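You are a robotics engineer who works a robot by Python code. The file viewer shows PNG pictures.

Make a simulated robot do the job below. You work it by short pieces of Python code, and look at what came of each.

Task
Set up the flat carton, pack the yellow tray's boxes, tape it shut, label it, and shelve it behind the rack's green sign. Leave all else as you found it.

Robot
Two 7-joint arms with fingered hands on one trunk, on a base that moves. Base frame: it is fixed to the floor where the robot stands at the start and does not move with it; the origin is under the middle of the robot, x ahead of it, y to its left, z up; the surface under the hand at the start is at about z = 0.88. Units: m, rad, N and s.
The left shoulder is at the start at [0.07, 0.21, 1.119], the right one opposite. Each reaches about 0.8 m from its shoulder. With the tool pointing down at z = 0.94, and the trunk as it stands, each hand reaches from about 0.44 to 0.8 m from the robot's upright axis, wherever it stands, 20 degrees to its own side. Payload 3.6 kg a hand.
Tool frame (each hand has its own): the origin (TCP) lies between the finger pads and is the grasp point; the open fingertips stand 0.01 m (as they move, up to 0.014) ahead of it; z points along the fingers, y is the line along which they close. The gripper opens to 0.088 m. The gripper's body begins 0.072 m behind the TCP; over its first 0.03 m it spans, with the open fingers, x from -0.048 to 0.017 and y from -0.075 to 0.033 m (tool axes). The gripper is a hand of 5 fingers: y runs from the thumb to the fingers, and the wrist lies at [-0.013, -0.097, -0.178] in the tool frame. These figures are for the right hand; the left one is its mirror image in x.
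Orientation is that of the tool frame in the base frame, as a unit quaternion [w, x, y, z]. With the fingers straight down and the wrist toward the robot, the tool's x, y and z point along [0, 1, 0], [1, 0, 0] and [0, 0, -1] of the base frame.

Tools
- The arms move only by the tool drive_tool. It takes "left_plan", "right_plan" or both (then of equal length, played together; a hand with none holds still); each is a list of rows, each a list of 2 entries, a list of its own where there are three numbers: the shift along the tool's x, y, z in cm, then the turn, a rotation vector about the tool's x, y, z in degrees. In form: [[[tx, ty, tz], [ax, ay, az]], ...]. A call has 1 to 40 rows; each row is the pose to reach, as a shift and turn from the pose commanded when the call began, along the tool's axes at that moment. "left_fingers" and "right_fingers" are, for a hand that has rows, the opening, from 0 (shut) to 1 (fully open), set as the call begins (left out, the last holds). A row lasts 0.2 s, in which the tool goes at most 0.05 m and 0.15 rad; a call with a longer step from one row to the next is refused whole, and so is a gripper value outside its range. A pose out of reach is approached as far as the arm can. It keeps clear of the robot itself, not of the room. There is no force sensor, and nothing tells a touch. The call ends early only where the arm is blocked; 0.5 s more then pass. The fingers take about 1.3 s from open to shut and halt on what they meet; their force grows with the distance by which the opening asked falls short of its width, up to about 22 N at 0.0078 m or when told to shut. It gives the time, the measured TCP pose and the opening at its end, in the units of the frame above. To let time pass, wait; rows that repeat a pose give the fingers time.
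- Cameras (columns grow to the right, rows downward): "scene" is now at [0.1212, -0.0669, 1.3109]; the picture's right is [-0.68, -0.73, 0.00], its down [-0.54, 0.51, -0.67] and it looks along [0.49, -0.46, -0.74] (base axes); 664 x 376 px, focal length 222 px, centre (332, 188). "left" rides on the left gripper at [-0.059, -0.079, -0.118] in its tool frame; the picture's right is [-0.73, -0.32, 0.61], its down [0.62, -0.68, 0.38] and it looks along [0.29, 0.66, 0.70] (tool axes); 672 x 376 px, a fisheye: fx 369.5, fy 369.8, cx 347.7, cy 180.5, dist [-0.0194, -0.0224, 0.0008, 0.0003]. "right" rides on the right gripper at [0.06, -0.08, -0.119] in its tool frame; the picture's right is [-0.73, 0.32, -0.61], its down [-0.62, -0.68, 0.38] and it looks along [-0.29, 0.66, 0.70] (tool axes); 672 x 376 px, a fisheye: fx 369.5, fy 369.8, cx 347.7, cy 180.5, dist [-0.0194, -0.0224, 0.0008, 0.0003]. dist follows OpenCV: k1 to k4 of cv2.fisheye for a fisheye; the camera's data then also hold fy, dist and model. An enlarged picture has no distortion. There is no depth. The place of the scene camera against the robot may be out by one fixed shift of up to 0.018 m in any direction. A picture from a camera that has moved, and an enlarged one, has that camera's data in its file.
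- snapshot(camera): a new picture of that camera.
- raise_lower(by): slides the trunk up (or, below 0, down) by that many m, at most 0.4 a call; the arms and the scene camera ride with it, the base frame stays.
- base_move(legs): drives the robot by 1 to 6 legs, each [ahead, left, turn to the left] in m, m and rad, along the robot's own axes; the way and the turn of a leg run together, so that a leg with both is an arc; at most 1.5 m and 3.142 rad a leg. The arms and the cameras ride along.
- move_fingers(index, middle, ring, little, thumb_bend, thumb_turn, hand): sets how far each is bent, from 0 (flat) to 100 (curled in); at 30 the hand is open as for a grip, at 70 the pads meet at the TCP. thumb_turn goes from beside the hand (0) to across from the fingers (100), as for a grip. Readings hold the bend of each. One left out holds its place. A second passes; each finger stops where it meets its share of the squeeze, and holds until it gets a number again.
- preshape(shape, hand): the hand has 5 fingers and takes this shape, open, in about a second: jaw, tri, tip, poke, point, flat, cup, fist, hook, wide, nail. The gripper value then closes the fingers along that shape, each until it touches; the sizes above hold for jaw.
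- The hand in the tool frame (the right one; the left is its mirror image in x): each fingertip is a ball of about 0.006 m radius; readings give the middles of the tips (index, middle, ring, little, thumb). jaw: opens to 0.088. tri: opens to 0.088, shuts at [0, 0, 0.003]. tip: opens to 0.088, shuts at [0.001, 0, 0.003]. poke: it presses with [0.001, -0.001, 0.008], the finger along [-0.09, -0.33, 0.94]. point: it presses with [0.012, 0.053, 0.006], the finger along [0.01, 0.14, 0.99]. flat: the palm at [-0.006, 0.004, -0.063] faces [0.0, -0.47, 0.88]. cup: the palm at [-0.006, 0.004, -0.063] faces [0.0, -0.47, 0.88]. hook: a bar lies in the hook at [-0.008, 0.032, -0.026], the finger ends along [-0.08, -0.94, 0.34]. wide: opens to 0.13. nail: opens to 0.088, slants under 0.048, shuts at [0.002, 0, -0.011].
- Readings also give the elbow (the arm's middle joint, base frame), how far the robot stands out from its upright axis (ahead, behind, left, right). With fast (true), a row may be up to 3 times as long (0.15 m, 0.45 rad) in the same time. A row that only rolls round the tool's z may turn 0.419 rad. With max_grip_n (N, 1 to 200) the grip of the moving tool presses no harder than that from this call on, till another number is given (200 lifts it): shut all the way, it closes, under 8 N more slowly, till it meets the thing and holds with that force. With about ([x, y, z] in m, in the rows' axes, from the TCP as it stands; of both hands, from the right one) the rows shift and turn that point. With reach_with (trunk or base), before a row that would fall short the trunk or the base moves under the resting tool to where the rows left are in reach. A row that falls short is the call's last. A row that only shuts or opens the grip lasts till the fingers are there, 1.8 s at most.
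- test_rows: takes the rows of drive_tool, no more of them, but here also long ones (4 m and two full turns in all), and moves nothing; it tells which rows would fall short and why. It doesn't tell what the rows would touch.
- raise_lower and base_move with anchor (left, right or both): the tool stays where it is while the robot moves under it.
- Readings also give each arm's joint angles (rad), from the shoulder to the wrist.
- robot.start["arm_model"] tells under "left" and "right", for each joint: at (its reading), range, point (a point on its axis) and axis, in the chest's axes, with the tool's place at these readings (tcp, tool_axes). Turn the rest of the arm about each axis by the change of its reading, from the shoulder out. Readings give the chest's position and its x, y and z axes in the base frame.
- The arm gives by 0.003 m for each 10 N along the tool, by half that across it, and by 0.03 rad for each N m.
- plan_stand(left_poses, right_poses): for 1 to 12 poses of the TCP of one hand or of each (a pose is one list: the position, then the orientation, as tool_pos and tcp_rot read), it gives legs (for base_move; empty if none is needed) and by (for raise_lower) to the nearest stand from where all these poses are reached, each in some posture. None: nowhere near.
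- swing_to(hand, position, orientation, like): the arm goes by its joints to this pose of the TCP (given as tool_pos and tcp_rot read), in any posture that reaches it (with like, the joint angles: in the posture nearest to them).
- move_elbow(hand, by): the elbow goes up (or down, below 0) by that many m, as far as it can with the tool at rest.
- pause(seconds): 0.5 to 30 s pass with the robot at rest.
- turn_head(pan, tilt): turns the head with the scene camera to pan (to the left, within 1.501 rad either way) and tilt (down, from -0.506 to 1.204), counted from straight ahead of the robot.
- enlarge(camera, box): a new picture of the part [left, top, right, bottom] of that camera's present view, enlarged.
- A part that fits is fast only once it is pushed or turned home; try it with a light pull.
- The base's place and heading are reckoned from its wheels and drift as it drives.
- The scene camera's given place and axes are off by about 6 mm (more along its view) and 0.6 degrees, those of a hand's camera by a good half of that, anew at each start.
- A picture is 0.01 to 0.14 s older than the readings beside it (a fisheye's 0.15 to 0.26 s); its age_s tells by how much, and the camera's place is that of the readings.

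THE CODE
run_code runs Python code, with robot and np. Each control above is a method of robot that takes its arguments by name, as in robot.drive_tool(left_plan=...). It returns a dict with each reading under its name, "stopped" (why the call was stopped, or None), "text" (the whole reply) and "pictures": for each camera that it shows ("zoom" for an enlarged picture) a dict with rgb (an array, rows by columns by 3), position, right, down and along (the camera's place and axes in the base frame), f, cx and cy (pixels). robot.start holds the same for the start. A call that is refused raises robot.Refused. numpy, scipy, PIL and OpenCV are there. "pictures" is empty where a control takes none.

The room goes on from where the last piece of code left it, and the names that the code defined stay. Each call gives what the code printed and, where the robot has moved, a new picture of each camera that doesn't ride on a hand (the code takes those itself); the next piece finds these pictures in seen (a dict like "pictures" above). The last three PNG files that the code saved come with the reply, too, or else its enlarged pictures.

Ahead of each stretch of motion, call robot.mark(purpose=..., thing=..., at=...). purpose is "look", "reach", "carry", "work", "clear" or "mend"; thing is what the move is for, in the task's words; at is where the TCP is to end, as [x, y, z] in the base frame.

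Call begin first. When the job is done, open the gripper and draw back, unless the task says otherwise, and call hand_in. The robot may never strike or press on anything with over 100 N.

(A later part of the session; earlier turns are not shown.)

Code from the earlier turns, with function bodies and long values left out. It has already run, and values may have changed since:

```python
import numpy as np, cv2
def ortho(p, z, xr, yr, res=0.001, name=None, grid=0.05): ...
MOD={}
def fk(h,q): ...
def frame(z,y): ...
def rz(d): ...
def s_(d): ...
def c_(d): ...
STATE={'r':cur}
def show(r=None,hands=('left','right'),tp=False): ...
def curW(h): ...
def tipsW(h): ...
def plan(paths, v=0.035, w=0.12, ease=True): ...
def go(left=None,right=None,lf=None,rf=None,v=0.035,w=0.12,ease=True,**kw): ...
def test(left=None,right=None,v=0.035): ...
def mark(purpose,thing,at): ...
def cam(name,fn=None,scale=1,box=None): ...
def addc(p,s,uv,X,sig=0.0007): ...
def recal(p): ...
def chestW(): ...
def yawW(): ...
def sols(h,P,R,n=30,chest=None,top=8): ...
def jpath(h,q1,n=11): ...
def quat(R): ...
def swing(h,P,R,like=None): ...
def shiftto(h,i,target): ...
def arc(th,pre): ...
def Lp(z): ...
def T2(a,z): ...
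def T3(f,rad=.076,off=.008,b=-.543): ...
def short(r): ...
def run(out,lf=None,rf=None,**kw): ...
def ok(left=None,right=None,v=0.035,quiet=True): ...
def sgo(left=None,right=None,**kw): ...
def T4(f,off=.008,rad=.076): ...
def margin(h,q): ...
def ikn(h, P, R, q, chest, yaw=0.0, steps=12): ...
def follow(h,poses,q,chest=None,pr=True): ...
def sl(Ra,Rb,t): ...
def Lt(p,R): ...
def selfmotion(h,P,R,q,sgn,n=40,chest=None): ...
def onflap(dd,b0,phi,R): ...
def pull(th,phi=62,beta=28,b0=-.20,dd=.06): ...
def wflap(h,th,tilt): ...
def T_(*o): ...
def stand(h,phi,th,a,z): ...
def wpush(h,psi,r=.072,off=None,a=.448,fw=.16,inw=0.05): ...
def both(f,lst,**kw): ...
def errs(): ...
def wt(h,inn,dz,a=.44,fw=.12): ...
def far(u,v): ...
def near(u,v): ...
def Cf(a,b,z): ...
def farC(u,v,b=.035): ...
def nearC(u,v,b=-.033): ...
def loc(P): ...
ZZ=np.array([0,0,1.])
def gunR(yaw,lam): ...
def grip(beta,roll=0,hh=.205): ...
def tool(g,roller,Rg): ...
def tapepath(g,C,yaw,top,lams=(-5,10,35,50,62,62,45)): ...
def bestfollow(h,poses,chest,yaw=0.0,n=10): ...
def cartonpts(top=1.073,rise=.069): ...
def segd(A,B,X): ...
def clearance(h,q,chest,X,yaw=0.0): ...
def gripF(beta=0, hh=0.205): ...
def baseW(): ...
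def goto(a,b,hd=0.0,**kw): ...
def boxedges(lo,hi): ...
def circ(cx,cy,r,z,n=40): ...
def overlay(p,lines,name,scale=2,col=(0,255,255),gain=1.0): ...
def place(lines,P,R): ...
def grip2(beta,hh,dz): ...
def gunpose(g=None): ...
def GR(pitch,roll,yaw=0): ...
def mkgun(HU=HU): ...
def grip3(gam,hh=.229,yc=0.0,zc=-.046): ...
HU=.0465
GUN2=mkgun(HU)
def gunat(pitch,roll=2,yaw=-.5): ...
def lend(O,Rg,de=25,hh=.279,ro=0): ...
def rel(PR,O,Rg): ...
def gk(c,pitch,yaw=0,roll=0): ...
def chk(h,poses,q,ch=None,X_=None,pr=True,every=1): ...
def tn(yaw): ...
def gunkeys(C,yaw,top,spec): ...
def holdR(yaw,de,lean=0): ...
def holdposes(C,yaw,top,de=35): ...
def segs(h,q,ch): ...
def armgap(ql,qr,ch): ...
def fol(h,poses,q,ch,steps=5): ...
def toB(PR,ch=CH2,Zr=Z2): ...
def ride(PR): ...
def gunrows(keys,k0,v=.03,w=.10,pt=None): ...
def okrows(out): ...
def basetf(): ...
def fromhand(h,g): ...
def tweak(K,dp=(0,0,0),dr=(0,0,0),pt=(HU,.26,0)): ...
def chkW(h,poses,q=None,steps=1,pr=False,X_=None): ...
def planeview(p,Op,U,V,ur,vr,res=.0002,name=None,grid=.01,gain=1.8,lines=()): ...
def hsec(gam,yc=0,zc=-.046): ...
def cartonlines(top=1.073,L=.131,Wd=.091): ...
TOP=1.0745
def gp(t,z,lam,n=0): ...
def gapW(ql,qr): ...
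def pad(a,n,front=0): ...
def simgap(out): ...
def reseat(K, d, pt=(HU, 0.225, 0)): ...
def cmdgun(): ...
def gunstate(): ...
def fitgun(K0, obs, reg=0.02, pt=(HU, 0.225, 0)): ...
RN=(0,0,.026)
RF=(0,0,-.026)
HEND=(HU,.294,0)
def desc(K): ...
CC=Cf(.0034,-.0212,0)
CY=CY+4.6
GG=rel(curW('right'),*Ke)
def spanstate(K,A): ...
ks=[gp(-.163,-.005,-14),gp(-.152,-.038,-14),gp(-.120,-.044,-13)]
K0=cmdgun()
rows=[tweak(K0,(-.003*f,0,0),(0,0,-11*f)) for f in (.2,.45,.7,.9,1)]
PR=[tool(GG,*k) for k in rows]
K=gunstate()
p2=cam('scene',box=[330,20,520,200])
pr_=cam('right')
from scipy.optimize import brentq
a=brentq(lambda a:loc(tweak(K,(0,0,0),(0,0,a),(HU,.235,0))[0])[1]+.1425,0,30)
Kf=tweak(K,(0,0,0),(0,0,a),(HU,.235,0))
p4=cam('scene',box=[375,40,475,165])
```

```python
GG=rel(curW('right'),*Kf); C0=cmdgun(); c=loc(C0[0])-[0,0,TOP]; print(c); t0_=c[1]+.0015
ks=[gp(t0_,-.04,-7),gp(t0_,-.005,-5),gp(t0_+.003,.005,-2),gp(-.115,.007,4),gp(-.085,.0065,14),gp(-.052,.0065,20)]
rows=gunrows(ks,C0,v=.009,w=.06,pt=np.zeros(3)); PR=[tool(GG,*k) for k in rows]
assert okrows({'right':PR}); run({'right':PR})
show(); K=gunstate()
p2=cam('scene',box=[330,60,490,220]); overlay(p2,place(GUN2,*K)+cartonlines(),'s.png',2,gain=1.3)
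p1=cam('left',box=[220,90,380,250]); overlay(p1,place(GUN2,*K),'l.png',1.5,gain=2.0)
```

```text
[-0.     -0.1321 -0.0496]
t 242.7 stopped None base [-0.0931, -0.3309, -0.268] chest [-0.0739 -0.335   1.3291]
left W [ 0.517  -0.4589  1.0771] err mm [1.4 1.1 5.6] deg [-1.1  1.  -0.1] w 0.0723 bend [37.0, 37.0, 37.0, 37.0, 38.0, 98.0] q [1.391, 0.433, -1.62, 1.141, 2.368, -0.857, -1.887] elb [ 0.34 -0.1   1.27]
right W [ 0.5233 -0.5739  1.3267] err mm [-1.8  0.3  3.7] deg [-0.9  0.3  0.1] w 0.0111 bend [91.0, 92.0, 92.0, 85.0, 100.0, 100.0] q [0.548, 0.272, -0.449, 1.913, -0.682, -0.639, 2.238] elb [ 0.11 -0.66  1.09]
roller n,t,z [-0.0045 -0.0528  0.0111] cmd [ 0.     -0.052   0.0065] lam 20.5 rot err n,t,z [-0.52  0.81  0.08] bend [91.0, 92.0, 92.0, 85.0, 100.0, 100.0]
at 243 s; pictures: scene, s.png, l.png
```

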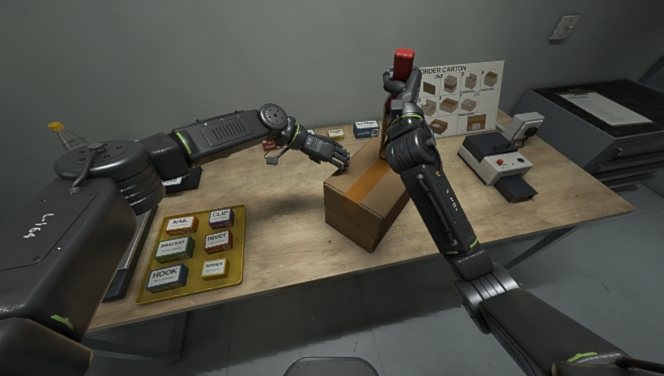

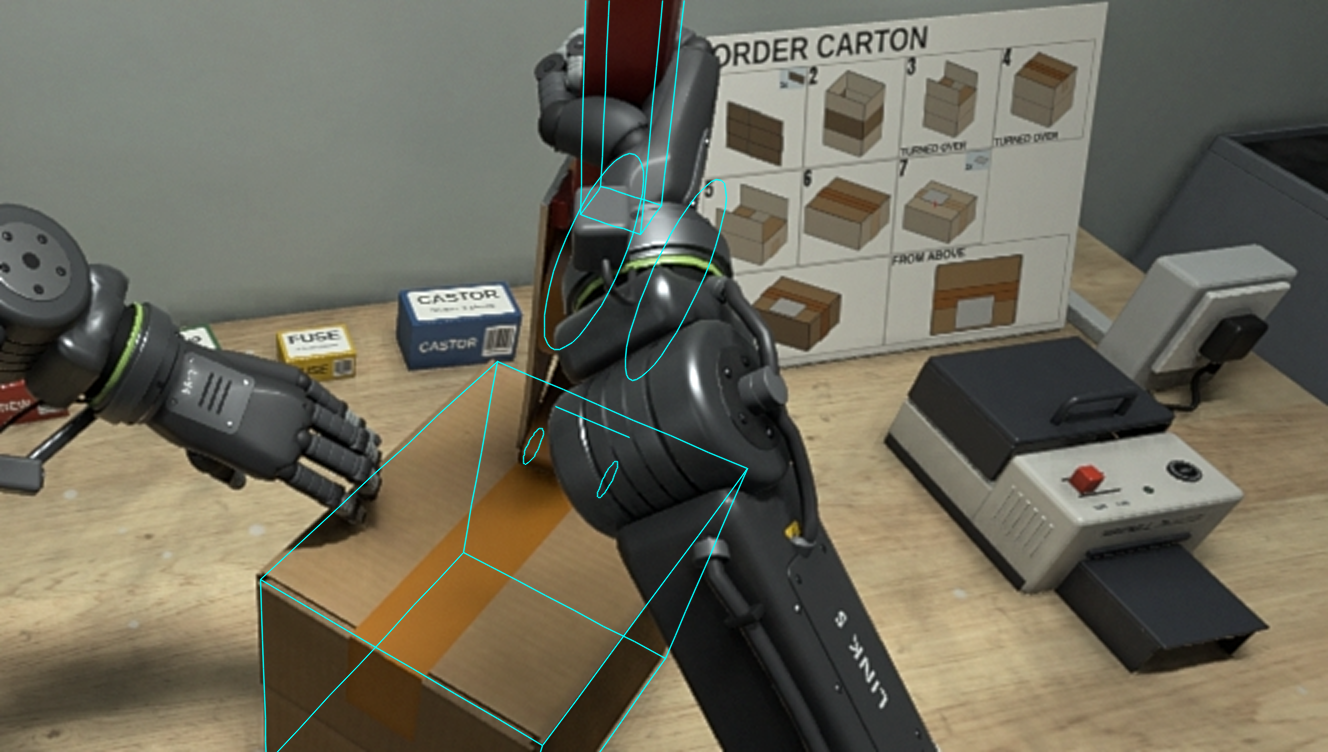

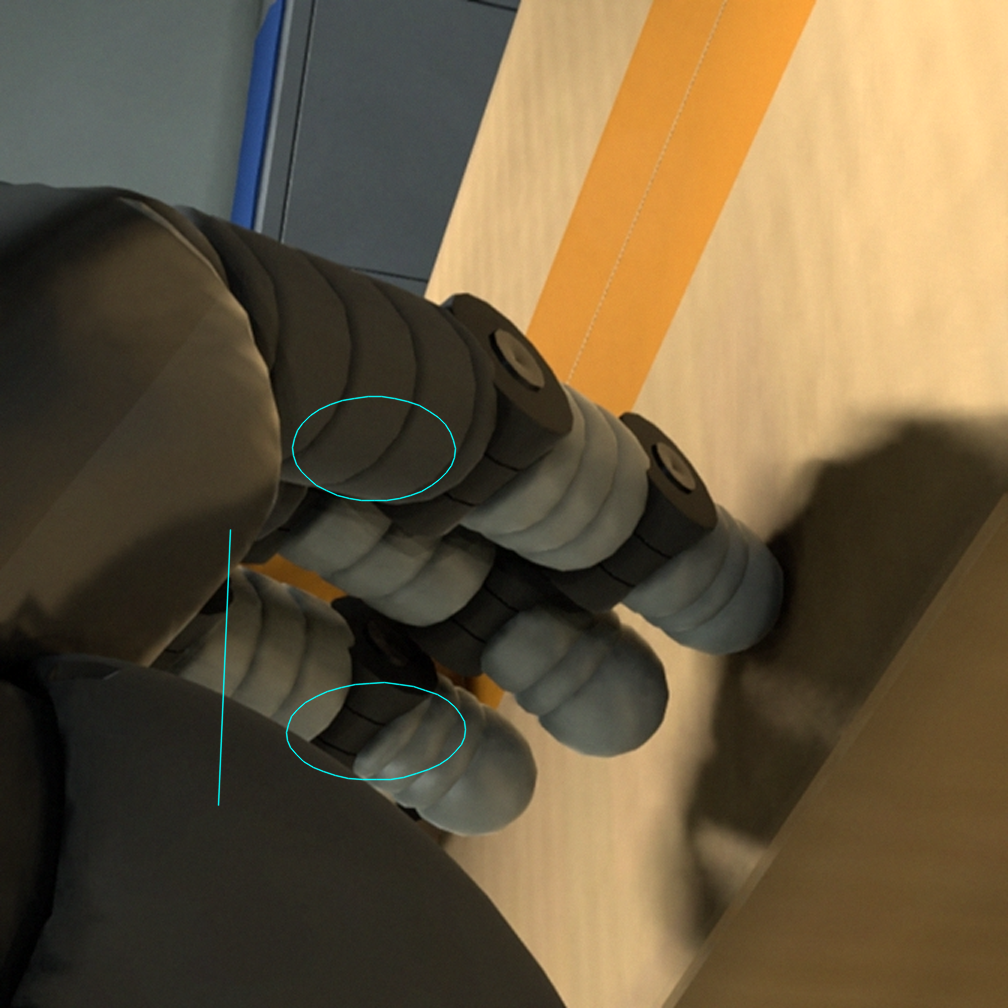

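```python
ks=[gp(-.045,.021,16),gp(.02,.026,4),gp(.085,.03,0)]
rows=gunrows(ks,cmdgun(),v=.022,w=.09,pt=np.zeros(3)); PR=[tool(GG,*k) for k in rows]
assert okrows({'right':PR}); run({'right':PR})
show(); K=gunstate()
p2=cam('scene',box=[290,60,470,260]); overlay(p2,place(GUN2,*K)+cartonlines(),'s.png',2,gain=1.3)
pl_=cam('left'); overlay(pl_,place(GUN2,*K),'l.png',2,gain=1.6)
```

```text
t 244.9 stopped None base [-0.0931, -0.3309, -0.268] chest [-0.0728 -0.3349  1.3277]
left W [ 0.5173 -0.4592  1.0771] err mm [1.7 0.8 5.6] deg [-1.2  1.1 -0. ] w 0.0721 bend [37.0, 37.0, 37.0, 37.0, 38.0, 98.0] q [1.393, 0.436, -1.62, 1.148, 2.368, -0.857, -1.883] elb [ 0.34 -0.1   1.27]
right W [ 0.4887 -0.5352  1.3391] err mm [-2.1 -1.1 -0.4] deg [0.1 0.3 0. ] w 0.0111 bend [91.0, 92.0, 92.0, 86.0, 100.0, 100.0] q [0.639, 0.22, -0.552, 2.138, -0.429, -1.199, 2.189] elb [ 0.14 -0.65  1.1 ]
roller n,t,z [-0.0032  0.0865  0.03  ] cmd [-0.     0.085  0.03 ] lam -0.2 rot err n,t,z [0.25 0.2  0.04] bend [91.0, 92.0, 92.0, 86.0, 100.0, 100.0]
at 245 s; pictures: scene, s.png, l.png
```

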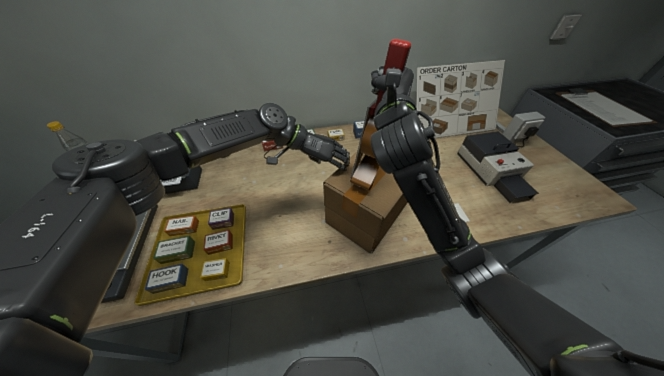

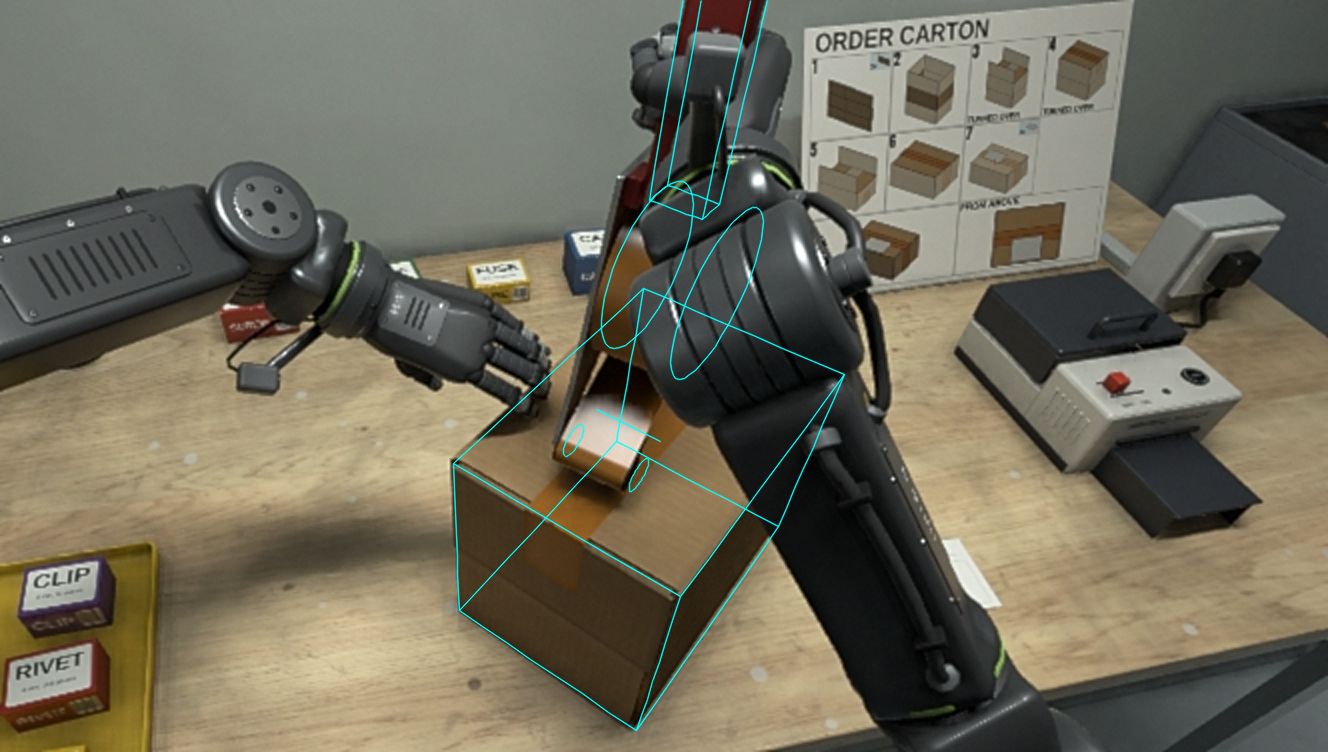

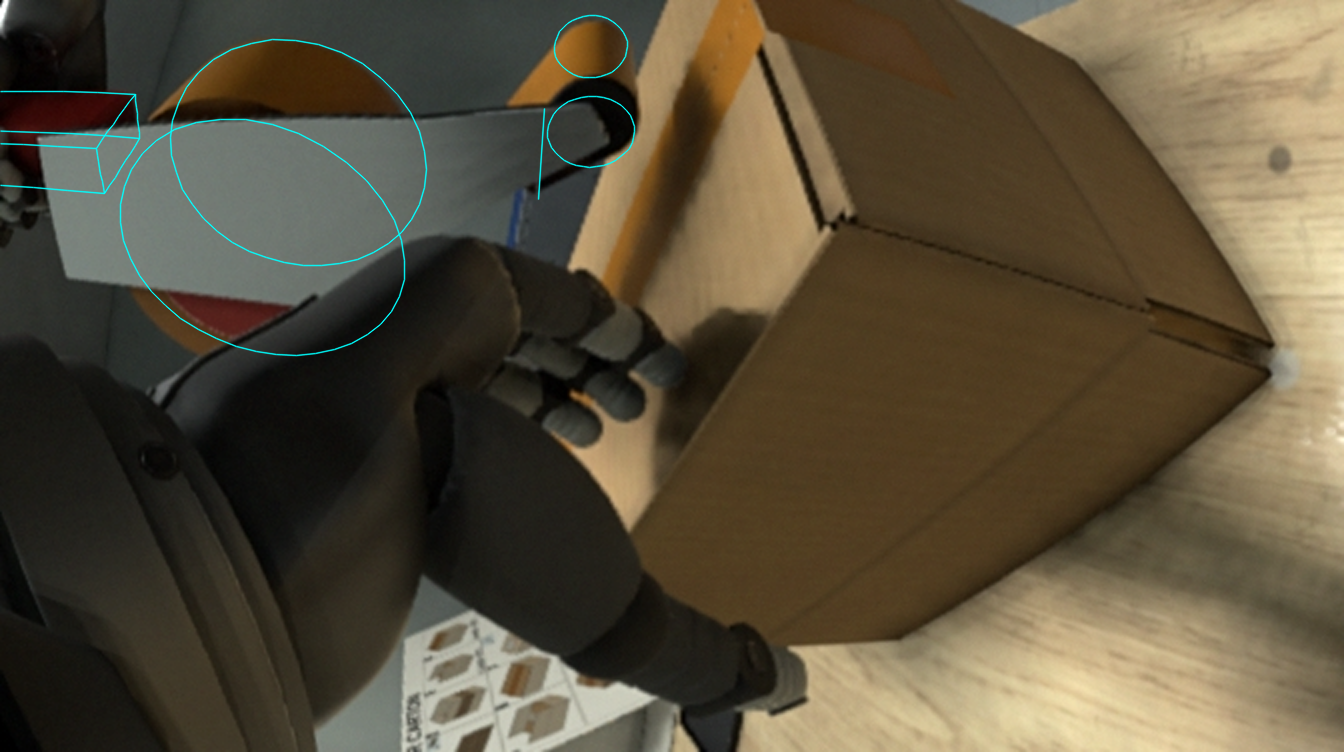

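```python
K=fromhand('right',GG)
p1=cam('left',box=[230,0,370,120]); p4=cam('scene',box=[335,130,405,200])
overlay(p1,place(GUN2,*K),'l.png',1,gain=1.6); overlay(p4,place(GUN2,*K),'s.png',1,gain=1.3)
X=np.vstack([cartonpts(1.075,0)]+[[Cf(a,sb*.133,z) for a in np.linspace(-.09,.09,6) for z in np.linspace(.88,1.075,6)] for sb in(-1,1)])
def gunpts(K): return np.vstack(place(GUN2,*K))
def gunclear(K): G=gunpts(K)[::3]; return round(float(np.linalg.norm(G[:,None]-X[None],axis=2).min()),3)
for hc in ((.60,-.26),(.62,-.25),(.63,-.22),(.58,-.24)):
  for yw in (5,15,25):
    ks=[gk((.50,-.42,1.33),80,-35),gk((hc[0]-.03,hc[1]-.03,1.2),55,-8),gk((hc[0],hc[1],1.04),25,yw),gk((hc[0],hc[1],.947),10,yw)]
    rows=gunrows(ks,cmdgun(),v=.06,w=.2); w,c,q=chkW('right',[tool(GG,*k) for k in rows])
    print(hc,yw,w,c,q.round(2),'gun',min(gunclear(k) for k in rows[3:]),rows[-1][0].round(3))
```

```text
(0.6, -0.26) 5 -0.52 0.022 [ 1.02 -0.37 -1.72  0.35  0.17 -0.28  1.53] gun 0.005 [ 0.573 -0.489  0.907]
(0.6, -0.26) 15 -0.53 -0.001 [ 1.03 -0.37 -1.78  0.26 -1.3   0.04  2.97] gun 0.004 [ 0.613 -0.49   0.907]
(0.6, -0.26) 25 -0.53 -0.004 [ 1.01 -0.37 -1.57  0.27 -1.27  0.14  2.64] gun 0.001 [ 0.653 -0.484  0.907]
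(0.62, -0.25) 5 -0.71 0.02 [ 0.97 -0.37 -1.41  0.35  0.05 -0.29  1.33] gun 0.007 [ 0.593 -0.479  0.907]
(0.62, -0.25) 15 -0.7 0.009 [ 0.99 -0.37 -1.43  0.32  0.51 -0.16  0.8 ] gun 0.014 [ 0.633 -0.48   0.907]
(0.62, -0.25) 25 -0.72 0.0 [ 1.02 -0.37 -1.57  0.28 -1.4   0.13  2.78] gun 0.01 [ 0.673 -0.474  0.907]
(0.63, -0.22) 5 -0.94 0.03 [ 1.02 -0.37 -1.63  0.39  0.09 -0.31  1.53] gun 0.018 [ 0.603 -0.449  0.907]
(0.63, -0.22) 15 -0.91 0.02 [ 1.04 -0.37 -1.72  0.36  0.41 -0.17  1.22] gun 0.016 [ 0.643 -0.45   0.907]
(0.63, -0.22) 25 -0.92 0.012 [ 1.05 -0.37 -1.75  0.33  1.41 -0.09  0.16] gun 0.016 [ 0.683 -0.444  0.907]
(0.58, -0.24) 5 -0.47 0.042 [ 0.92 -0.37 -1.38  0.42 -0.04 -0.35  1.36] gun 0.005 [ 0.553 -0.469  0.907]
(0.58, -0.24) 15 -0.44 0.031 [ 1.01 -0.37 -1.73  0.37  0.41 -0.17  1.21] gun 0.012 [ 0.593 -0.47   0.907]
(0.58, -0.24) 25 -0.45 0.015 [ 0.99 -0.37 -1.57  0.33 -1.61  0.13  2.97] gun 0.008 [ 0.633 -0.464  0.907]
at 245 s; pictures: l.png, s.png
```

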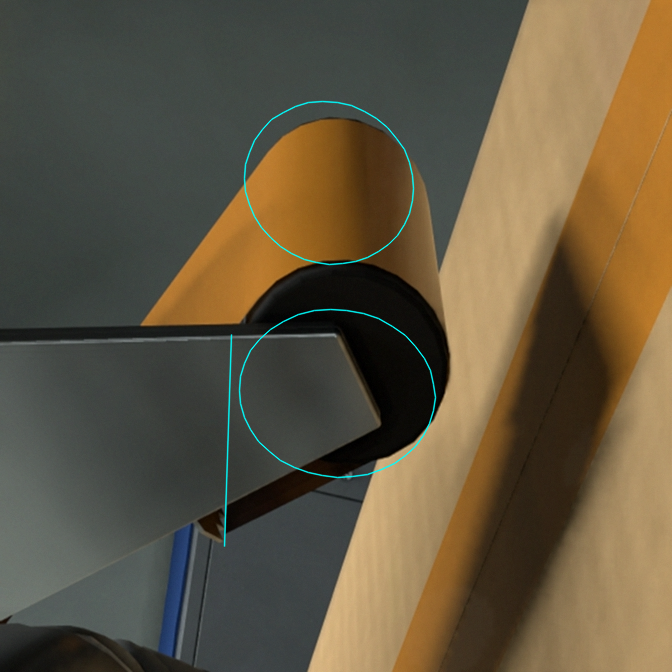

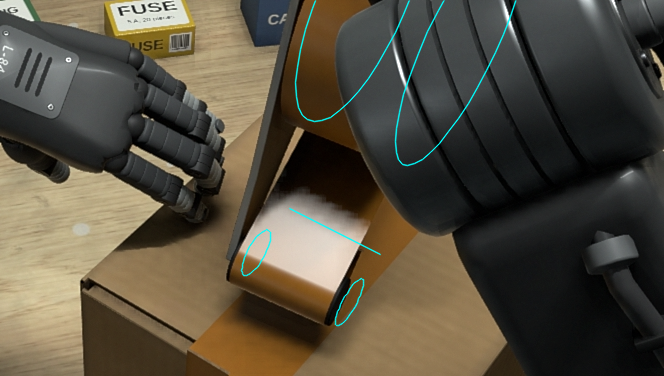

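```python
Kg=fitgun(K,[(p1,1,(347,362),RF),(p4,1,(338,301),RN),(p2,2,(741,-20),HEND)][:2],reg=.12); desc(Kg); GG=rel(curW('right'),*Kg); print(GG)
def standtf(a,b,hd,cz):
    Zr=rz(hd); c=np.array([a,b,0])+Zr@[.005,0,0]
    return (lambda PR:(Zr.T@(PR[0]-c),Zr.T@PR[1])),(lambda Xs:(Xs-c)@Zr),np.array([0,0,cz])
def chkS(h,poses,q,stand,Xs,steps=1,pr=False):
    f,fx,ch=standtf(*stand); Xb=fx(Xs); w=9;c=9
    for PR_ in poses:
        q,e,pts=ikn(h,*f(PR_),np.array(q),ch,0,steps=steps); mg=margin(h,q).min() if e<1.5e-3 else -10*e; cl=clearance(h,q,ch,Xb,0); w=min(w,mg); c=min(c,min(cl))
        if pr: print('  ',h[0],q.round(2),round(mg,2),cl)
    return round(float(w),2),round(float(c),3),q
qn=np.array(STATE['r']['right_joint angles']); res=[]
for st in [(a,b,hd,1.33) for a in (.04,.09) for b in (-.15,-.05,.05) for hd in (-15,0,15)]:
  for hc in ((.69,-.22),(.69,-.15)):
    for yw in (-10,5):
      ks=[gk((hc[0]-.08,hc[1]-.03,1.25),70,yw-20),gk((hc[0]-.03,hc[1],1.12),45,yw-5),gk((hc[0],hc[1],1.03),25,yw),gk((hc[0],hc[1],.947),10,yw)]
      w,c,q=chkS('right',[tool(GG,*k) for k in ks],qn,st,X,steps=3)
      res.append((round(min(w,c*6),2),w,c,st,hc,yw,gunclear(ks[-1]),q.round(2).tolist()))
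for r in sorted(res,reverse=True)[:14]: print(r)
```

```text
fit [-0.0002 -0.0008 -0.0002] [ 2.4  6.4 -1.2] res mm [0.5 0.2]
roller n,t,z [0.001  0.0916 0.0303] lam -1.6 side n,t,z [-0.993 -0.111 -0.04 ]
(array([ 0.0671,  0.2342, -0.047 ]), array([[-0.1143,  0.9045,  0.4108],
       [ 0.993 ,  0.1158,  0.0214],
       [-0.0282,  0.4103, -0.9115]]))
(0.58, 0.58, 0.1, (0.04, 0.05, -15, 1.33), (0.69, -0.22), -10, 0.095, [0.88, 0.18, -1.19, 0.66, -0.11, -0.19, 1.32])
(0.51, 0.51, 0.125, (0.04, 0.05, -15, 1.33), (0.69, -0.15), 5, 0.175, [0.97, 0.11, -1.48, 0.59, 0.23, -0.01, 1.14])
(0.49, 0.49, 0.142, (0.04, 0.05, -15, 1.33), (0.69, -0.15), -10, 0.139, [0.89, 0.09, -1.31, 0.7, -0.26, -0.33, 1.56])
(0.46, 0.46, 0.099, (0.09, 0.05, -15, 1.33), (0.69, -0.15), 5, 0.175, [0.83, 0.33, -1.32, 1.05, 0.03, -0.22, 1.17])
(0.46, 0.46, 0.083, (0.09, 0.05, -15, 1.33), (0.69, -0.22), -10, 0.095, [0.75, 0.38, -1.15, 1.07, -0.16, -0.38, 1.33])
(0.45, 0.45, 0.084, (0.04, 0.05, 0, 1.33), (0.69, -0.22), -10, 0.095, [0.64, 0.59, -0.94, 1.1, -0.16, -0.37, 1.36])
(0.44, 0.44, 0.1, (0.04, 0.05, 0, 1.33), (0.69, -0.15), 5, 0.175, [0.73, 0.55, -1.11, 1.08, 0.03, -0.22, 1.17])
(0.43, 0.44, 0.072, (0.04, -0.05, -15, 1.33), (0.69, -0.22), -10, 0.095, [0.9, 0.03, -1.34, 0.68, -0.29, -0.38, 1.61])
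(0.43, 0.43, 0.119, (0.09, 0.05, -15, 1.33), (0.69, -0.15), -10, 0.139, [0.75, 0.27, -1.22, 1.1, -0.26, -0.51, 1.45])
(0.41, 0.41, 0.084, (0.04, 0.05, -15, 1.33), (0.69, -0.22), 5, 0.13, [1.0, 0.15, -1.52, 0.44, -0.05, 0.19, 1.47])
(0.4, 0.52, 0.067, (0.04, 0.05, 0, 1.33), (0.69, -0.22), 5, 0.13, [0.77, 0.66, -1.19, 1.01, 0.25, -0.06, 1.05])
(0.4, 0.4, 0.126, (0.04, 0.05, 0, 1.33), (0.69, -0.15), -10, 0.139, [0.6, 0.45, -0.87, 1.14, -0.23, -0.5, 1.31])
(0.39, 0.53, 0.065, (0.09, 0.05, -15, 1.33), (0.69, -0.22), 5, 0.13, [0.88, 0.43, -1.38, 0.98, 0.29, -0.07, 0.99])
(0.38, 0.38, 0.063, (0.04, 0.05, 15, 1.33), (0.69, -0.22), 5, 0.13, [0.29, 0.93, -0.65, 1.26, 0.13, -0.11, 1.1])
at 245 s; pictures: none, as the robot has not moved
```

```python
import inspect
show()
p=cam('scene','s.png',2)
```

```text
t 244.9 stopped None base [-0.0931, -0.3309, -0.268] chest [-0.0728 -0.3349  1.3277]
left W [ 0.5173 -0.4592  1.0771] err mm [1.7 0.8 5.6] deg [-1.2  1.1 -0. ] w 0.0721 bend [37.0, 37.0, 37.0, 37.0, 38.0, 98.0] q [1.393, 0.436, -1.62, 1.148, 2.368, -0.857, -1.883] elb [ 0.34 -0.1   1.27]
right W [ 0.4887 -0.5352  1.3391] err mm [-2.1 -1.1 -0.4] deg [0.1 0.3 0. ] w 0.0111 bend [91.0, 92.0, 92.0, 86.0, 100.0, 100.0] q [0.639, 0.22, -0.552, 2.138, -0.429, -1.199, 2.189] elb [ 0.14 -0.65  1.1 ]
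at 245 s; pictures: s.png
```

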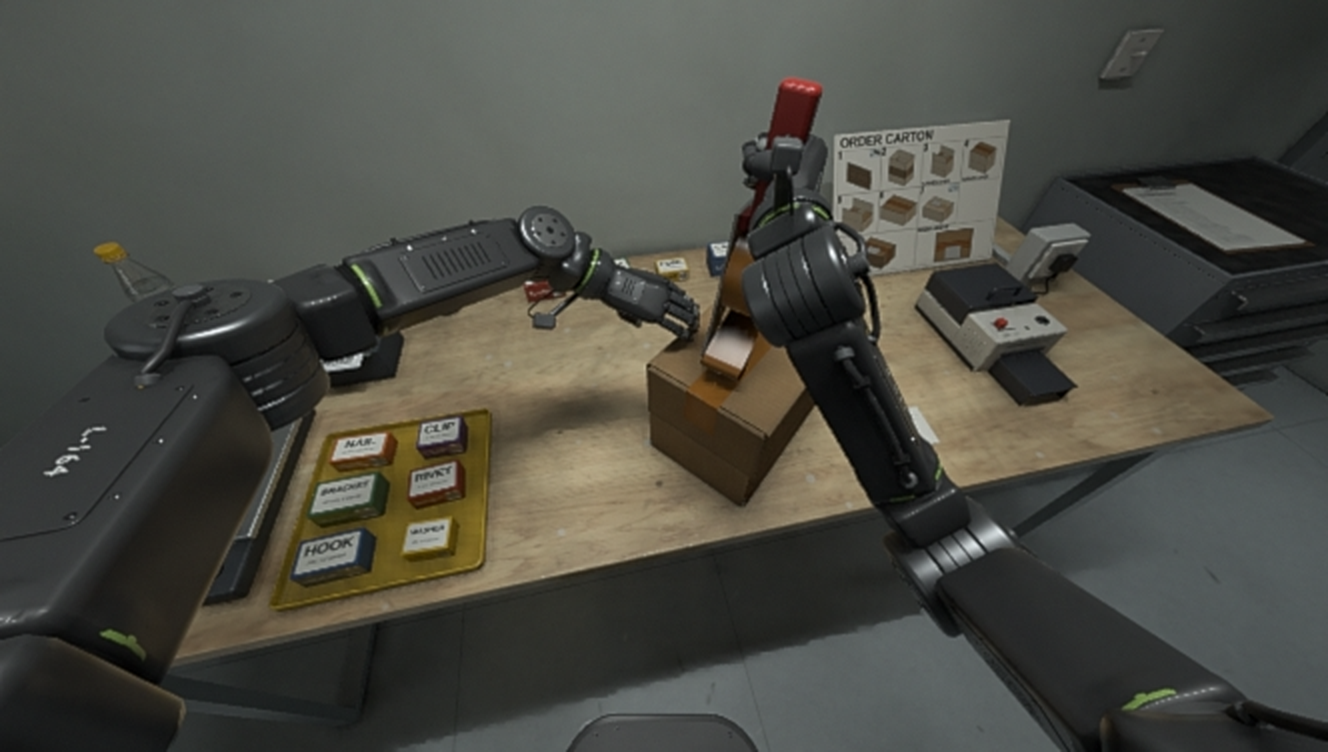

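```python
print(GG)
p=cam('scene')
ortho(p,.88,(0.2,1.0),(-1.0,0.3),res=.0012,name='o.png',grid=.1)
```

```text
(array([ 0.0671,  0.2342, -0.047 ]), array([[-0.1143,  0.9045,  0.4108],
       [ 0.993 ,  0.1158,  0.0214],
       [-0.0282,  0.4103, -0.9115]]))
at 245 s; pictures: o.png
```

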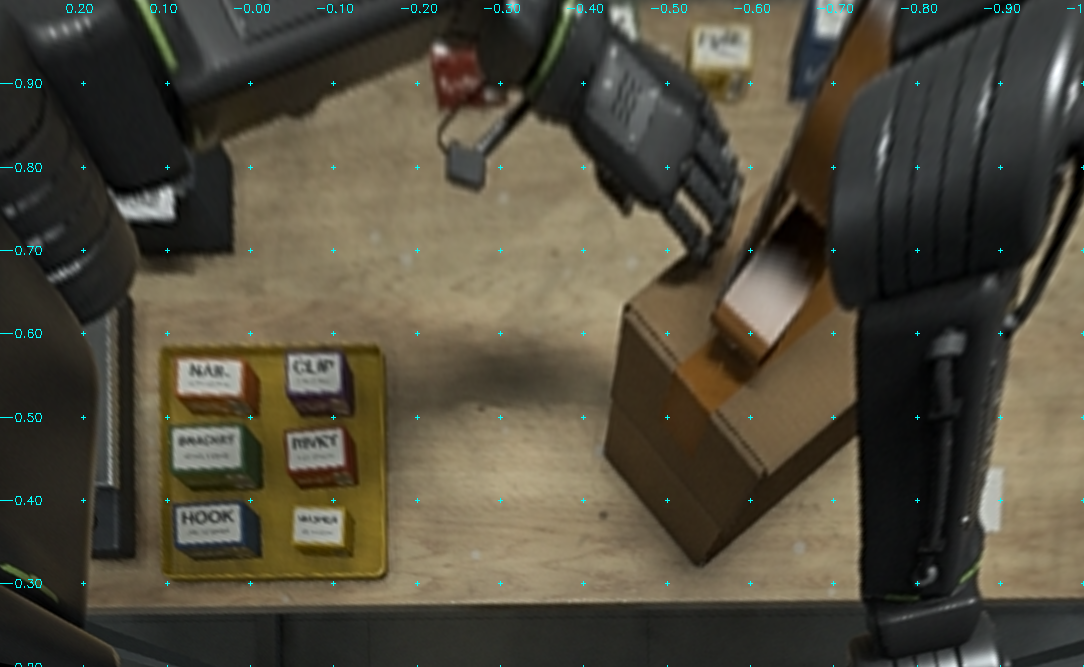

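```python
def wallpose(h,A,m,e,gam,half,ov=0.0,tip=None):
    # fingertips of an open jaw on a wall; m: pressing direction, e: thumb->fingers in the wall
    z=c_(gam-37)*m+s_(gam-37)*e; y=-s_(gam-37)*m+c_(gam-37)*e; R=frame(z,y)
    tip=np.array([(-.009 if h=='right' else .009),.05,.003]) if tip is None else tip
    return A-m*(half+.006-ov)-R@tip,R
def flipposes(h,A0,y0,A1,y1,phi0,gs,lift,half=.091,ov=0,n=9,shift=np.zeros(3)):
    out=[]
    def one(A,yw,th):
        t,nn=tn(yw); e=c_(th+phi0)*ZZ-s_(th+phi0)*t
        return wallpose(h,A,nn if h=='right' else -nn,e,np.interp(th,[0,60,120,180],gs),half,ov)
    out.append(one(A0,y0,0))
    for f in np.linspace(0,1,n):
        A=A0*(1-f)+A1*f+shift*np.sin(np.pi*f); A[2]=.88+np.interp(f,[0,.2,.7,1],[.17,lift,lift-.01,.12]); out.append(one(A,y0+(y1-y0)*min(1,2*f),180*f))
    out.append(one(A1,y1,180)); return out
print(MOD['right']['lo'],MOD['right']['hi']); print(MOD['left']['lo'],MOD['left']['hi'])
print(fk('right',np.array(STATE['r']['right_joint angles']))[2].round(3))
import time
A0=np.array([CC[0],CC[1],TOP-.07]); A1=np.array([.45,-.5,.95])
def evalflip(h,stand,poses,n=8):
    f,fx,ch=standtf(*stand); b,qs=bestfollow(h,[f(p) for p in poses],ch,0,n=n); return b,qs
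t0=time.time()
for stand in [(.03,-.22,-35,1.33),(.03,-.22,-45,1.2),(.08,-.25,-45,1.2),(.08,-.25,-45,1.33)]:
  for phi0,gs in[(0,(-10,20,30,30)),(-30,(-15,0,30,30))]:
    res=[]
    for h in('left','right'):
        b,qs=evalflip(h,stand,flipposes(h,A0,CY,A1,55,phi0,gs,.22)); res.append((round(b,2),qs[0].round(1).tolist() if qs else None,qs[-1].round(1).tolist() if qs else None))
    print(stand,phi0,res,round(time.time()-t0))
```

```text
[-1.1519 -0.4014 -2.5656  0.0349 -2.8623 -1.4137 -3.002 ] [2.9671 2.5656 2.5656 2.5133 2.8623 1.4137 3.002 ]
[-1.1519 -0.4014 -2.5656  0.0349 -2.8623 -1.4137 -3.002 ] [2.9671 2.5656 2.5656 2.5133 2.8623 1.4137 3.002 ]
[[ 0.068 -0.141  0.   ]
 [ 0.068 -0.209  0.001]
 [ 0.122 -0.229 -0.071]
 [ 0.269 -0.261 -0.227]
 [ 0.325 -0.207 -0.168]
 [ 0.388 -0.098 -0.015]
 [ 0.443 -0.101 -0.01 ]]
(0.03, -0.22, -35, 1.33) 0 [(-9, None, None), (np.float64(0.21), [0.5, 0.7, -0.6, 1.2, 2.3, -1.1, -1.7], [0.8, 0.8, -1.2, 1.3, 2.2, -0.9, 1.6])] 1
(0.03, -0.22, -35, 1.33) -30 [(-9, None, None), (np.float64(0.13), [0.4, 0.7, -0.5, 1.4, 2.2, -0.9, -2.1], [0.5, 0.8, -0.9, 1.6, 2.1, -0.7, 1.2])] 3
(0.03, -0.22, -45, 1.2) 0 [(-9, None, None), (np.float64(0.03), [1.6, 0.7, -2.3, 1.3, -2.7, -0.9, -2.2], [1.9, 0.4, -2.5, 1.4, -2.7, -0.8, 1.0])] 4
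(0.03, -0.22, -45, 1.2) -30 [(np.float64(-0.38), [1.7, 0.7, -2.4, 1.1, -2.7, -1.3, -2.7], [1.9, 1.3, -2.5, 2.0, -2.8, -0.4, 0.3]), (np.float64(0.12), [1.7, 0.8, -2.2, 1.5, -2.6, -0.7, -2.8], [1.8, 0.6, -2.4, 1.7, -2.6, -0.5, 0.3])] 7
(0.08, -0.25, -45, 1.2) 0 [(np.float64(0.07), [0.9, 0.8, -1.0, 1.3, 2.5, -1.3, -1.6], [0.4, 1.3, -0.7, 2.0, 2.3, -0.9, 1.9]), (np.float64(0.03), [1.7, 0.8, -2.3, 1.6, -2.6, -0.8, -2.3], [1.9, 0.6, -2.5, 1.7, -2.8, -0.7, 1.0])] 9
(0.08, -0.25, -45, 1.2) -30 [(np.float64(0.1), [0.9, 1.0, -1.1, 1.4, -0.6, 1.1, 1.0], [-0.8, 2.2, -0.1, 2.2, 1.1, 0.6, 2.7]), (np.float64(0.07), [1.7, 0.9, -2.2, 1.8, -2.7, -0.6, -2.8], [1.8, 0.8, -2.4, 2.0, -2.6, -0.4, 0.2])] 11
(0.08, -0.25, -45, 1.33) 0 [(np.float64(-0.76), [1.1, 0.7, -1.8, 0.8, 0.0, 1.4, 1.0], [1.5, 1.1, -2.5, 1.9, 1.0, 0.4, 3.0]), (np.float64(0.26), [0.5, 0.6, -0.8, 1.3, 2.3, -1.1, -1.7], [0.9, 0.7, -1.4, 1.5, 2.2, -0.9, 1.6])] 14
(0.08, -0.25, -45, 1.33) -30 [(np.float64(0.14), [0.7, 0.7, -0.9, 1.1, 2.5, -1.2, -2.4], [-0.2, 1.0, -0.3, 1.9, 2.0, -0.7, 1.1]), (np.float64(0.19), [0.4, 0.7, -0.7, 1.5, 2.2, -0.9, -2.1], [0.6, 0.8, -1.1, 1.7, 2.0, -0.6, 1.2])] 16
at 245 s; pictures: none, as the robot has not moved
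```

```python
import itertools
QL0=np.array([0.7,0.7,-0.9,1.1,2.5,-1.2,-2.0]); QR0=np.array([0.5,0.6,-0.8,1.3,2.3,-1.1,-1.9])
def chain(h,poses,q,stand,steps=3):
    f,fx,ch=standtf(*stand); w=9; qs=[]
    for i,p in enumerate(poses):
        q,e,pts=ikn(h,*f(p),np.array(q),ch,0,steps=10 if i==0 else steps); w=min(w,margin(h,q).min() if e<1.5e-3 else -10*e); qs.append(q)
        if w<-.05: break
    return round(float(w),2),qs
res=[];t0=time.time()
for a,b,hd,cz,phi0 in itertools.product([.03,.08],[-.2,-.27,-.34],[-35,-45,-55],[1.28,1.36],[-10,-35]):
    stand=(a,b,hd,cz); gs=(-10,15,30,30)
    l=chain('left',flipposes('left',A0,CY,A1,50,phi0,gs,.22),QL0,stand)
    if l[0]<0: continue
    r=chain('right',flipposes('right',A0,CY,A1,50,phi0,gs,.22),QR0,stand)
    res.append((min(l[0],r[0]),l[0],r[0],stand,phi0))
res.sort(reverse=True)
for x in res[:14]: print(x)
print(time.time()-t0)
```

```text
(0.11, 0.11, 0.15, (0.08, -0.2, -55, 1.28), -10)
(0.07, 0.11, 0.07, (0.08, -0.2, -55, 1.28), -35)
(0.07, 0.07, 0.15, (0.08, -0.2, -45, 1.28), -35)
(0.06, 0.06, 0.35, (0.08, -0.27, -55, 1.28), -10)
(0.06, 0.06, 0.28, (0.08, -0.27, -55, 1.28), -35)
(0.05, 0.05, 0.21, (0.08, -0.2, -45, 1.28), -10)
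(0.04, 0.04, 0.31, (0.08, -0.27, -45, 1.28), -10)
(0.04, 0.04, 0.3, (0.08, -0.27, -45, 1.28), -35)
(0.03, 0.03, 0.28, (0.08, -0.34, -55, 1.28), -10)
(0.03, 0.03, 0.24, (0.08, -0.27, -35, 1.28), -35)
(0.03, 0.03, 0.24, (0.08, -0.27, -55, 1.36), -10)
(0.03, 0.03, 0.2, (0.08, -0.34, -45, 1.28), -35)
(0.03, 0.03, 0.19, (0.08, -0.27, -35, 1.28), -10)
(0.03, 0.03, 0.16, (0.08, -0.2, -35, 1.28), -35)
13.234298706054688
at 245 s; pictures: none, as the robot has not moved
```

```python
stand=(0.08,-0.2,-55,1.28)
for h,q0 in(('left',QL0),('right',QR0)):
    w,qs=chain(h,flipposes(h,A0,CY,A1,50,-10,(-10,15,30,30),.22),q0,stand)
    for q in qs: print(h[0],q.round(2),margin(h,q).min().round(2),margin(h,q).argmin()+1,(fk(h,q)[2][[3,5]]).round(2).tolist())
```

```text
l [ 0.68  0.86 -0.86  1.12  2.56 -1.3  -1.97] 0.11 6 [[0.22, 0.43, -0.16], [0.5, 0.42, -0.24]]
l [ 0.67  0.91 -0.76  1.25  2.51 -1.28 -1.83] 0.14 6 [[0.21, 0.44, -0.15], [0.5, 0.42, -0.2]]
l [ 0.52  0.91 -0.58  1.32  2.6  -1.3  -1.45] 0.11 6 [[0.19, 0.44, -0.16], [0.48, 0.43, -0.21]]
l [ 0.23  0.88 -0.31  1.51  2.63 -1.17 -1.05] 0.23 5 [[0.14, 0.44, -0.19], [0.43, 0.42, -0.22]]
l [-0.07  0.83 -0.06  1.76  2.58 -0.93 -0.65] 0.29 5 [[0.08, 0.44, -0.21], [0.37, 0.41, -0.23]]
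l [-0.31  0.83  0.11  2.01  2.42 -0.67 -0.15] 0.44 5 [[0.03, 0.44, -0.2], [0.32, 0.39, -0.21]]
l [-0.49  0.99  0.2   2.19  2.22 -0.44  0.48] 0.32 4 [[0.02, 0.47, -0.16], [0.29, 0.38, -0.17]]
l [-0.59  1.18  0.28  2.23  2.07 -0.42  1.09] 0.28 4 [[0.03, 0.5, -0.11], [0.3, 0.38, -0.14]]
l [-0.44  1.2   0.17  2.13  2.03 -0.64  1.47] 0.38 4 [[0.05, 0.5, -0.11], [0.32, 0.39, -0.14]]
l [-0.16  1.26 -0.16  1.96  2.17 -0.81  1.66] 0.55 4 [[0.08, 0.5, -0.1], [0.35, 0.41, -0.16]]
l [-0.08  1.19 -0.32  1.86  2.17 -0.79  1.53] 0.62 6 [[0.09, 0.49, -0.12], [0.35, 0.41, -0.21]]
r [ 0.86  0.47 -1.02  1.02  2.4  -1.18 -1.88] 0.23 6 [[0.29, -0.32, -0.17], [0.56, -0.23, -0.24]]
r [ 0.9   0.53 -1.01  1.16  2.4  -1.14 -1.75] 0.28 6 [[0.29, -0.34, -0.16], [0.56, -0.23, -0.2]]
r [ 0.88  0.47 -0.94  1.09  2.5  -1.27 -1.42] 0.15 6 [[0.3, -0.33, -0.17], [0.57, -0.22, -0.21]]
r [ 0.75  0.45 -0.8   1.19  2.5  -1.22 -1.02] 0.19 6 [[0.28, -0.32, -0.19], [0.55, -0.22, -0.22]]
r [ 0.57  0.44 -0.62  1.38  2.36 -1.08 -0.54] 0.33 6 [[0.24, -0.32, -0.23], [0.51, -0.21, -0.23]]
r [ 0.53  0.54 -0.67  1.58  2.27 -0.87 -0.04] 0.54 6 [[0.23, -0.35, -0.22], [0.48, -0.21, -0.21]]
r [ 0.6   0.69 -0.82  1.81  2.07 -0.62  0.61] 0.7 4 [[0.23, -0.39, -0.19], [0.45, -0.2, -0.17]]
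r [ 0.83  0.77 -1.06  1.86  1.95 -0.6   1.19] 0.66 4 [[0.25, -0.41, -0.15], [0.45, -0.19, -0.14]]
r [ 1.    0.74 -1.26  1.75  2.04 -0.71  1.48] 0.71 6 [[0.28, -0.4, -0.12], [0.47, -0.18, -0.14]]
r [ 1.11  0.64 -1.41  1.55  2.21 -0.87  1.66] 0.55 6 [[0.31, -0.37, -0.11], [0.5, -0.16, -0.16]]
r [ 1.02  0.6  -1.42  1.45  2.21 -0.86  1.54] 0.55 6 [[0.3, -0.36, -0.14], [0.5, -0.16, -0.21]]
at 245 s; pictures: none, as the robot has not moved
```

```python
def startm(h,stand,phi,gam,q0,A=A0,yw=CY):
    t,nn=tn(yw); P=wallpose(h,A,nn if h=='right' else -nn,c_(phi)*ZZ-s_(phi)*t,gam,.091)
    f,fx,ch=standtf(*stand); q,e,pts=ikn(h,*f(P),q0,ch,0,steps=14); return round(float(margin(h,q).min() if e<1.5e-3 else -10*e),2),q,pts
res=[];t0=time.time()
for a,b,hd,cz in itertools.product([.07],[-.12,-.2,-.28],[-40,-50,-60,-70],[1.18,1.24,1.30]):
    stand=(a,b,hd,cz)
    l=startm('left',stand,30,0,QL0); r=startm('right',stand,40,20,QR0)
    res.append((min(l[0],r[0]),l[0],r[0],stand,l[1].round(1).tolist(),r[1].round(1).tolist(),round(l[2][5][2],3),round(l[2][3][2],3)))
res.sort(reverse=True)
for x in res[:14]: print(x)
print(time.time()-t0)
print({k:v for k,v in STATE['r'].items() if 'stand' in k or 'out' in k})
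```

```text
(0.04, 0.04, 0.33, (0.07, -0.2, -60, 1.18), [0.5, 1.0, -0.4, 1.3, 2.6, -1.4, -1.1], [0.6, 0.3, -0.6, 1.2, 2.4, -1.1, -0.9], np.float64(0.995), np.float64(1.025))
(0.03, 0.03, 0.53, (0.07, -0.28, -50, 1.18), [0.7, 1.0, -0.9, 1.3, 2.8, -1.4, -1.2], [0.2, 0.4, -0.4, 1.7, 2.2, -0.9, -0.8], np.float64(0.995), np.float64(1.058))
(0.03, 0.03, 0.51, (0.07, -0.28, -60, 1.18), [0.1, 1.2, -0.3, 1.5, 2.8, -1.4, -1.2], [0.4, 0.3, -0.6, 1.5, 2.3, -0.9, -0.9], np.float64(0.995), np.float64(1.061))
(0.03, 0.03, 0.36, (0.07, -0.2, -50, 1.18), [0.8, 0.8, -0.9, 1.1, 2.7, -1.4, -1.2], [0.4, 0.4, -0.4, 1.4, 2.4, -1.1, -0.9], np.float64(0.995), np.float64(1.04))
(0.03, 0.03, 0.24, (0.07, -0.2, -70, 1.18), [-0.0, 1.0, 0.1, 1.4, 2.6, -1.4, -1.1], [0.8, 0.1, -0.8, 0.9, 2.4, -1.2, -1.0], np.float64(0.995), np.float64(1.027))
(0.03, 0.03, 0.22, (0.07, -0.2, -60, 1.24), [0.6, 1.0, -0.8, 1.1, 2.8, -1.4, -1.4], [0.6, 0.2, -0.7, 1.0, 2.5, -1.2, -1.1], np.float64(0.995), np.float64(1.095))
(0.03, 0.03, 0.09, (0.07, -0.2, -70, 1.24), [0.1, 1.1, -0.3, 1.2, 2.8, -1.4, -1.4], [0.8, -0.0, -0.8, 0.6, 2.5, -1.3, -1.2], np.float64(0.995), np.float64(1.097))
(0.03, 0.03, 0.05, (0.07, -0.12, -60, 1.18), [0.8, 0.8, -0.7, 1.0, 2.6, -1.4, -1.1], [0.9, 0.2, -0.7, 0.6, 2.5, -1.4, -1.1], np.float64(0.995), np.float64(1.03))
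(-0.04, -0.04, 0.16, (0.07, -0.12, -50, 1.18), [1.1, 0.6, -1.2, 0.8, 2.8, -1.4, -1.3], [0.7, 0.4, -0.5, 1.0, 2.5, -1.2, -1.0], np.float64(0.997), np.float64(1.066))
(-0.05, -0.05, 0.57, (0.07, -0.28, -40, 1.18), [1.0, 0.8, -1.2, 1.2, 2.8, -1.4, -1.2], [0.0, 0.5, -0.2, 1.8, 2.3, -0.8, -0.9], np.float64(0.998), np.float64(1.063))
(-0.05, -0.05, 0.48, (0.07, -0.28, -70, 1.18), [-0.6, 1.2, 0.4, 1.6, 2.8, -1.4, -1.3], [0.6, 0.1, -0.9, 1.3, 2.4, -0.9, -0.9], np.float64(0.998), np.float64(1.072))
(-0.06, -0.06, 0.42, (0.07, -0.28, -60, 1.24), [0.2, 1.1, -0.5, 1.3, 2.8, -1.4, -1.4], [0.4, 0.3, -0.7, 1.3, 2.4, -1.0, -1.1], np.float64(0.999), np.float64(1.109))
(-0.06, -0.06, 0.27, (0.07, -0.2, -50, 1.24), [0.9, 0.8, -1.1, 1.0, 2.8, -1.4, -1.4], [0.4, 0.4, -0.5, 1.2, 2.4, -1.1, -1.1], np.float64(0.998), np.float64(1.099))
(-0.07, -0.07, 0.43, (0.07, -0.28, -50, 1.24), [0.7, 1.0, -1.0, 1.2, 2.8, -1.4, -1.4], [0.2, 0.4, -0.4, 1.5, 2.3, -1.0, -1.0], np.float64(0.999), np.float64(1.104))
4.915780782699585
{"right joints allow a turn about the tool's z of": [0.349, -4.014], 'stands out': [0.641, 0.267, 0.382, 0.328]}
at 245 s; pictures: none, as the robot has not moved
```

```python
def flipkeys(A0,y0,A1,y1,Am,ym,lift=.215):
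    ks=[(A0,y0,0)]
    for th,f in[(4,.35),(20,.8),(45,1),(70,1),(95,1),(120,1),(145,1.3),(170,1.7)]:
        A=(A0*(1-f)+Am*f) if f<=1 else (Am*(2-f)+A1*(f-1)); yw=(y0*(1-f)+ym*f) if f<=1 else (ym*(2-f)+y1*(f-1))
        low=max(.125*c_(th)+.131*s_(th),-.07*c_(th)+.131*s_(th)); A=A.copy(); A[2]=.88+low+.035; ks.append((A,yw,th))
    ks.append((A1,y1,180)); return ks
def greedy(h,stand,ks,phi0,q,g0,gl=(-22,32),pr=False):
    f,fx,ch=standtf(*stand); w=9; g=g0; gs=[]
    for i,(A,yw,th) in enumerate(ks):
        t,nn=tn(yw); best=None
        for gg in ([g0] if i==0 else sorted({np.clip(g+d,*gl) for d in(0,8,16)})):
            P=wallpose(h,A,nn if h=='right' else -nn,c_(th+phi0)*ZZ-s_(th+phi0)*t,gg,.091)
            q2,e,pts=ikn(h,*f(P),q,ch,0,steps=12 if i==0 else 3); m=margin(h,q2).min() if e<1.5e-3 else -10*e
            if pts[5][2]<.99: m-=1
            if best is None or m>best[0]+.02: best=(m,gg,q2,pts)
        m,g,q,pts=best; w=min(w,m); gs.append(int(g))
        if pr: print('  ',h[0],th,g,q.round(2),round(m,2),pts[3].round(2),pts[5].round(2))
        if w<0: break
    return round(float(w),2),gs
res=[];t0=time.time()
for a,b,hd,cz,phi0 in itertools.product([.06],[-.2,-.28],[-35,-48],[1.24,1.32],[-25,-45]):
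    stand=(a,b,hd,cz); Am=np.array([a,b,0])+rz(hd)@[.44,0,0]
    ks=flipkeys(A0,CY,A1,50,Am,90+hd)
    l=greedy('left',stand,ks,phi0,QL0,-20); r=greedy('right',stand,ks,phi0,QR0,-20)
    res.append((min(l[0],r[0]),l,r,stand,phi0))
res.sort(reverse=True)
for x in res[:10]: print(x)
print(time.time()-t0)
```

```text
(0.33, (0.33, [-20, -20, -20, -20, -4, 4, 12, 12, 20, 28]), (0.33, [-20, -20, -20, -20, -4, 4, 12, 12, 20, 28]), (0.06, -0.2, -48, 1.24), -45)
(0.3, (0.3, [-20, -20, -20, -20, -4, 4, 12, 12, 20, 28]), (0.32, [-20, -12, -12, -12, 4, 12, 12, 12, 12, 20]), (0.06, -0.28, -48, 1.24), -45)
(0.28, (0.28, [-20, -20, -20, -12, -4, 12, 12, 12, 20, 28]), (0.34, [-20, -20, -20, -4, 4, 12, 12, 12, 20, 32]), (0.06, -0.2, -48, 1.24), -25)
(0.26, (0.26, [-20, -20, -20, -20, -4, 4, 12, 12, 20, 28]), (0.33, [-20, -20, -20, -20, -4, 4, 12, 12, 20, 20]), (0.06, -0.2, -35, 1.24), -45)
(0.26, (0.26, [-20, -20, -20, -20, -4, 4, 12, 12, 20, 28]), (0.31, [-20, -12, -12, -12, -4, 12, 12, 12, 12, 20]), (0.06, -0.28, -35, 1.24), -45)
(0.25, (0.25, [-20, -20, -20, -4, 4, 12, 12, 12, 20, 28]), (0.34, [-20, -20, -20, -4, 4, 12, 12, 12, 12, 20]), (0.06, -0.28, -48, 1.24), -25)
(0.24, (0.25, [-20, -20, -20, -20, -20, -4, 4, 12, 28, 32]), (0.24, [-20, -20, -20, -20, -20, -4, 4, 20, 28, 32]), (0.06, -0.2, -48, 1.32), -45)
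(0.24, (0.24, [-20, -20, -20, -20, -20, -4, 4, 12, 20, 32]), (0.24, [-20, -20, -20, -20, -20, -4, 4, 12, 20, 28]), (0.06, -0.28, -48, 1.32), -45)
(0.23, (0.23, [-20, -20, -20, -20, -4, 4, 12, 20, 28, 32]), (0.26, [-20, -20, -20, -20, -4, 12, 12, 20, 28, 32]), (0.06, -0.2, -48, 1.32), -25)
(0.21, (0.21, [-20, -20, -20, -20, -4, 12, 12, 20, 28, 32]), (0.26, [-20, -20, -20, -20, -4, 12, 12, 20, 20, 28]), (0.06, -0.28, -48, 1.32), -25)
12.299708843231201
at 245 s; pictures: none, as the robot has not moved
```

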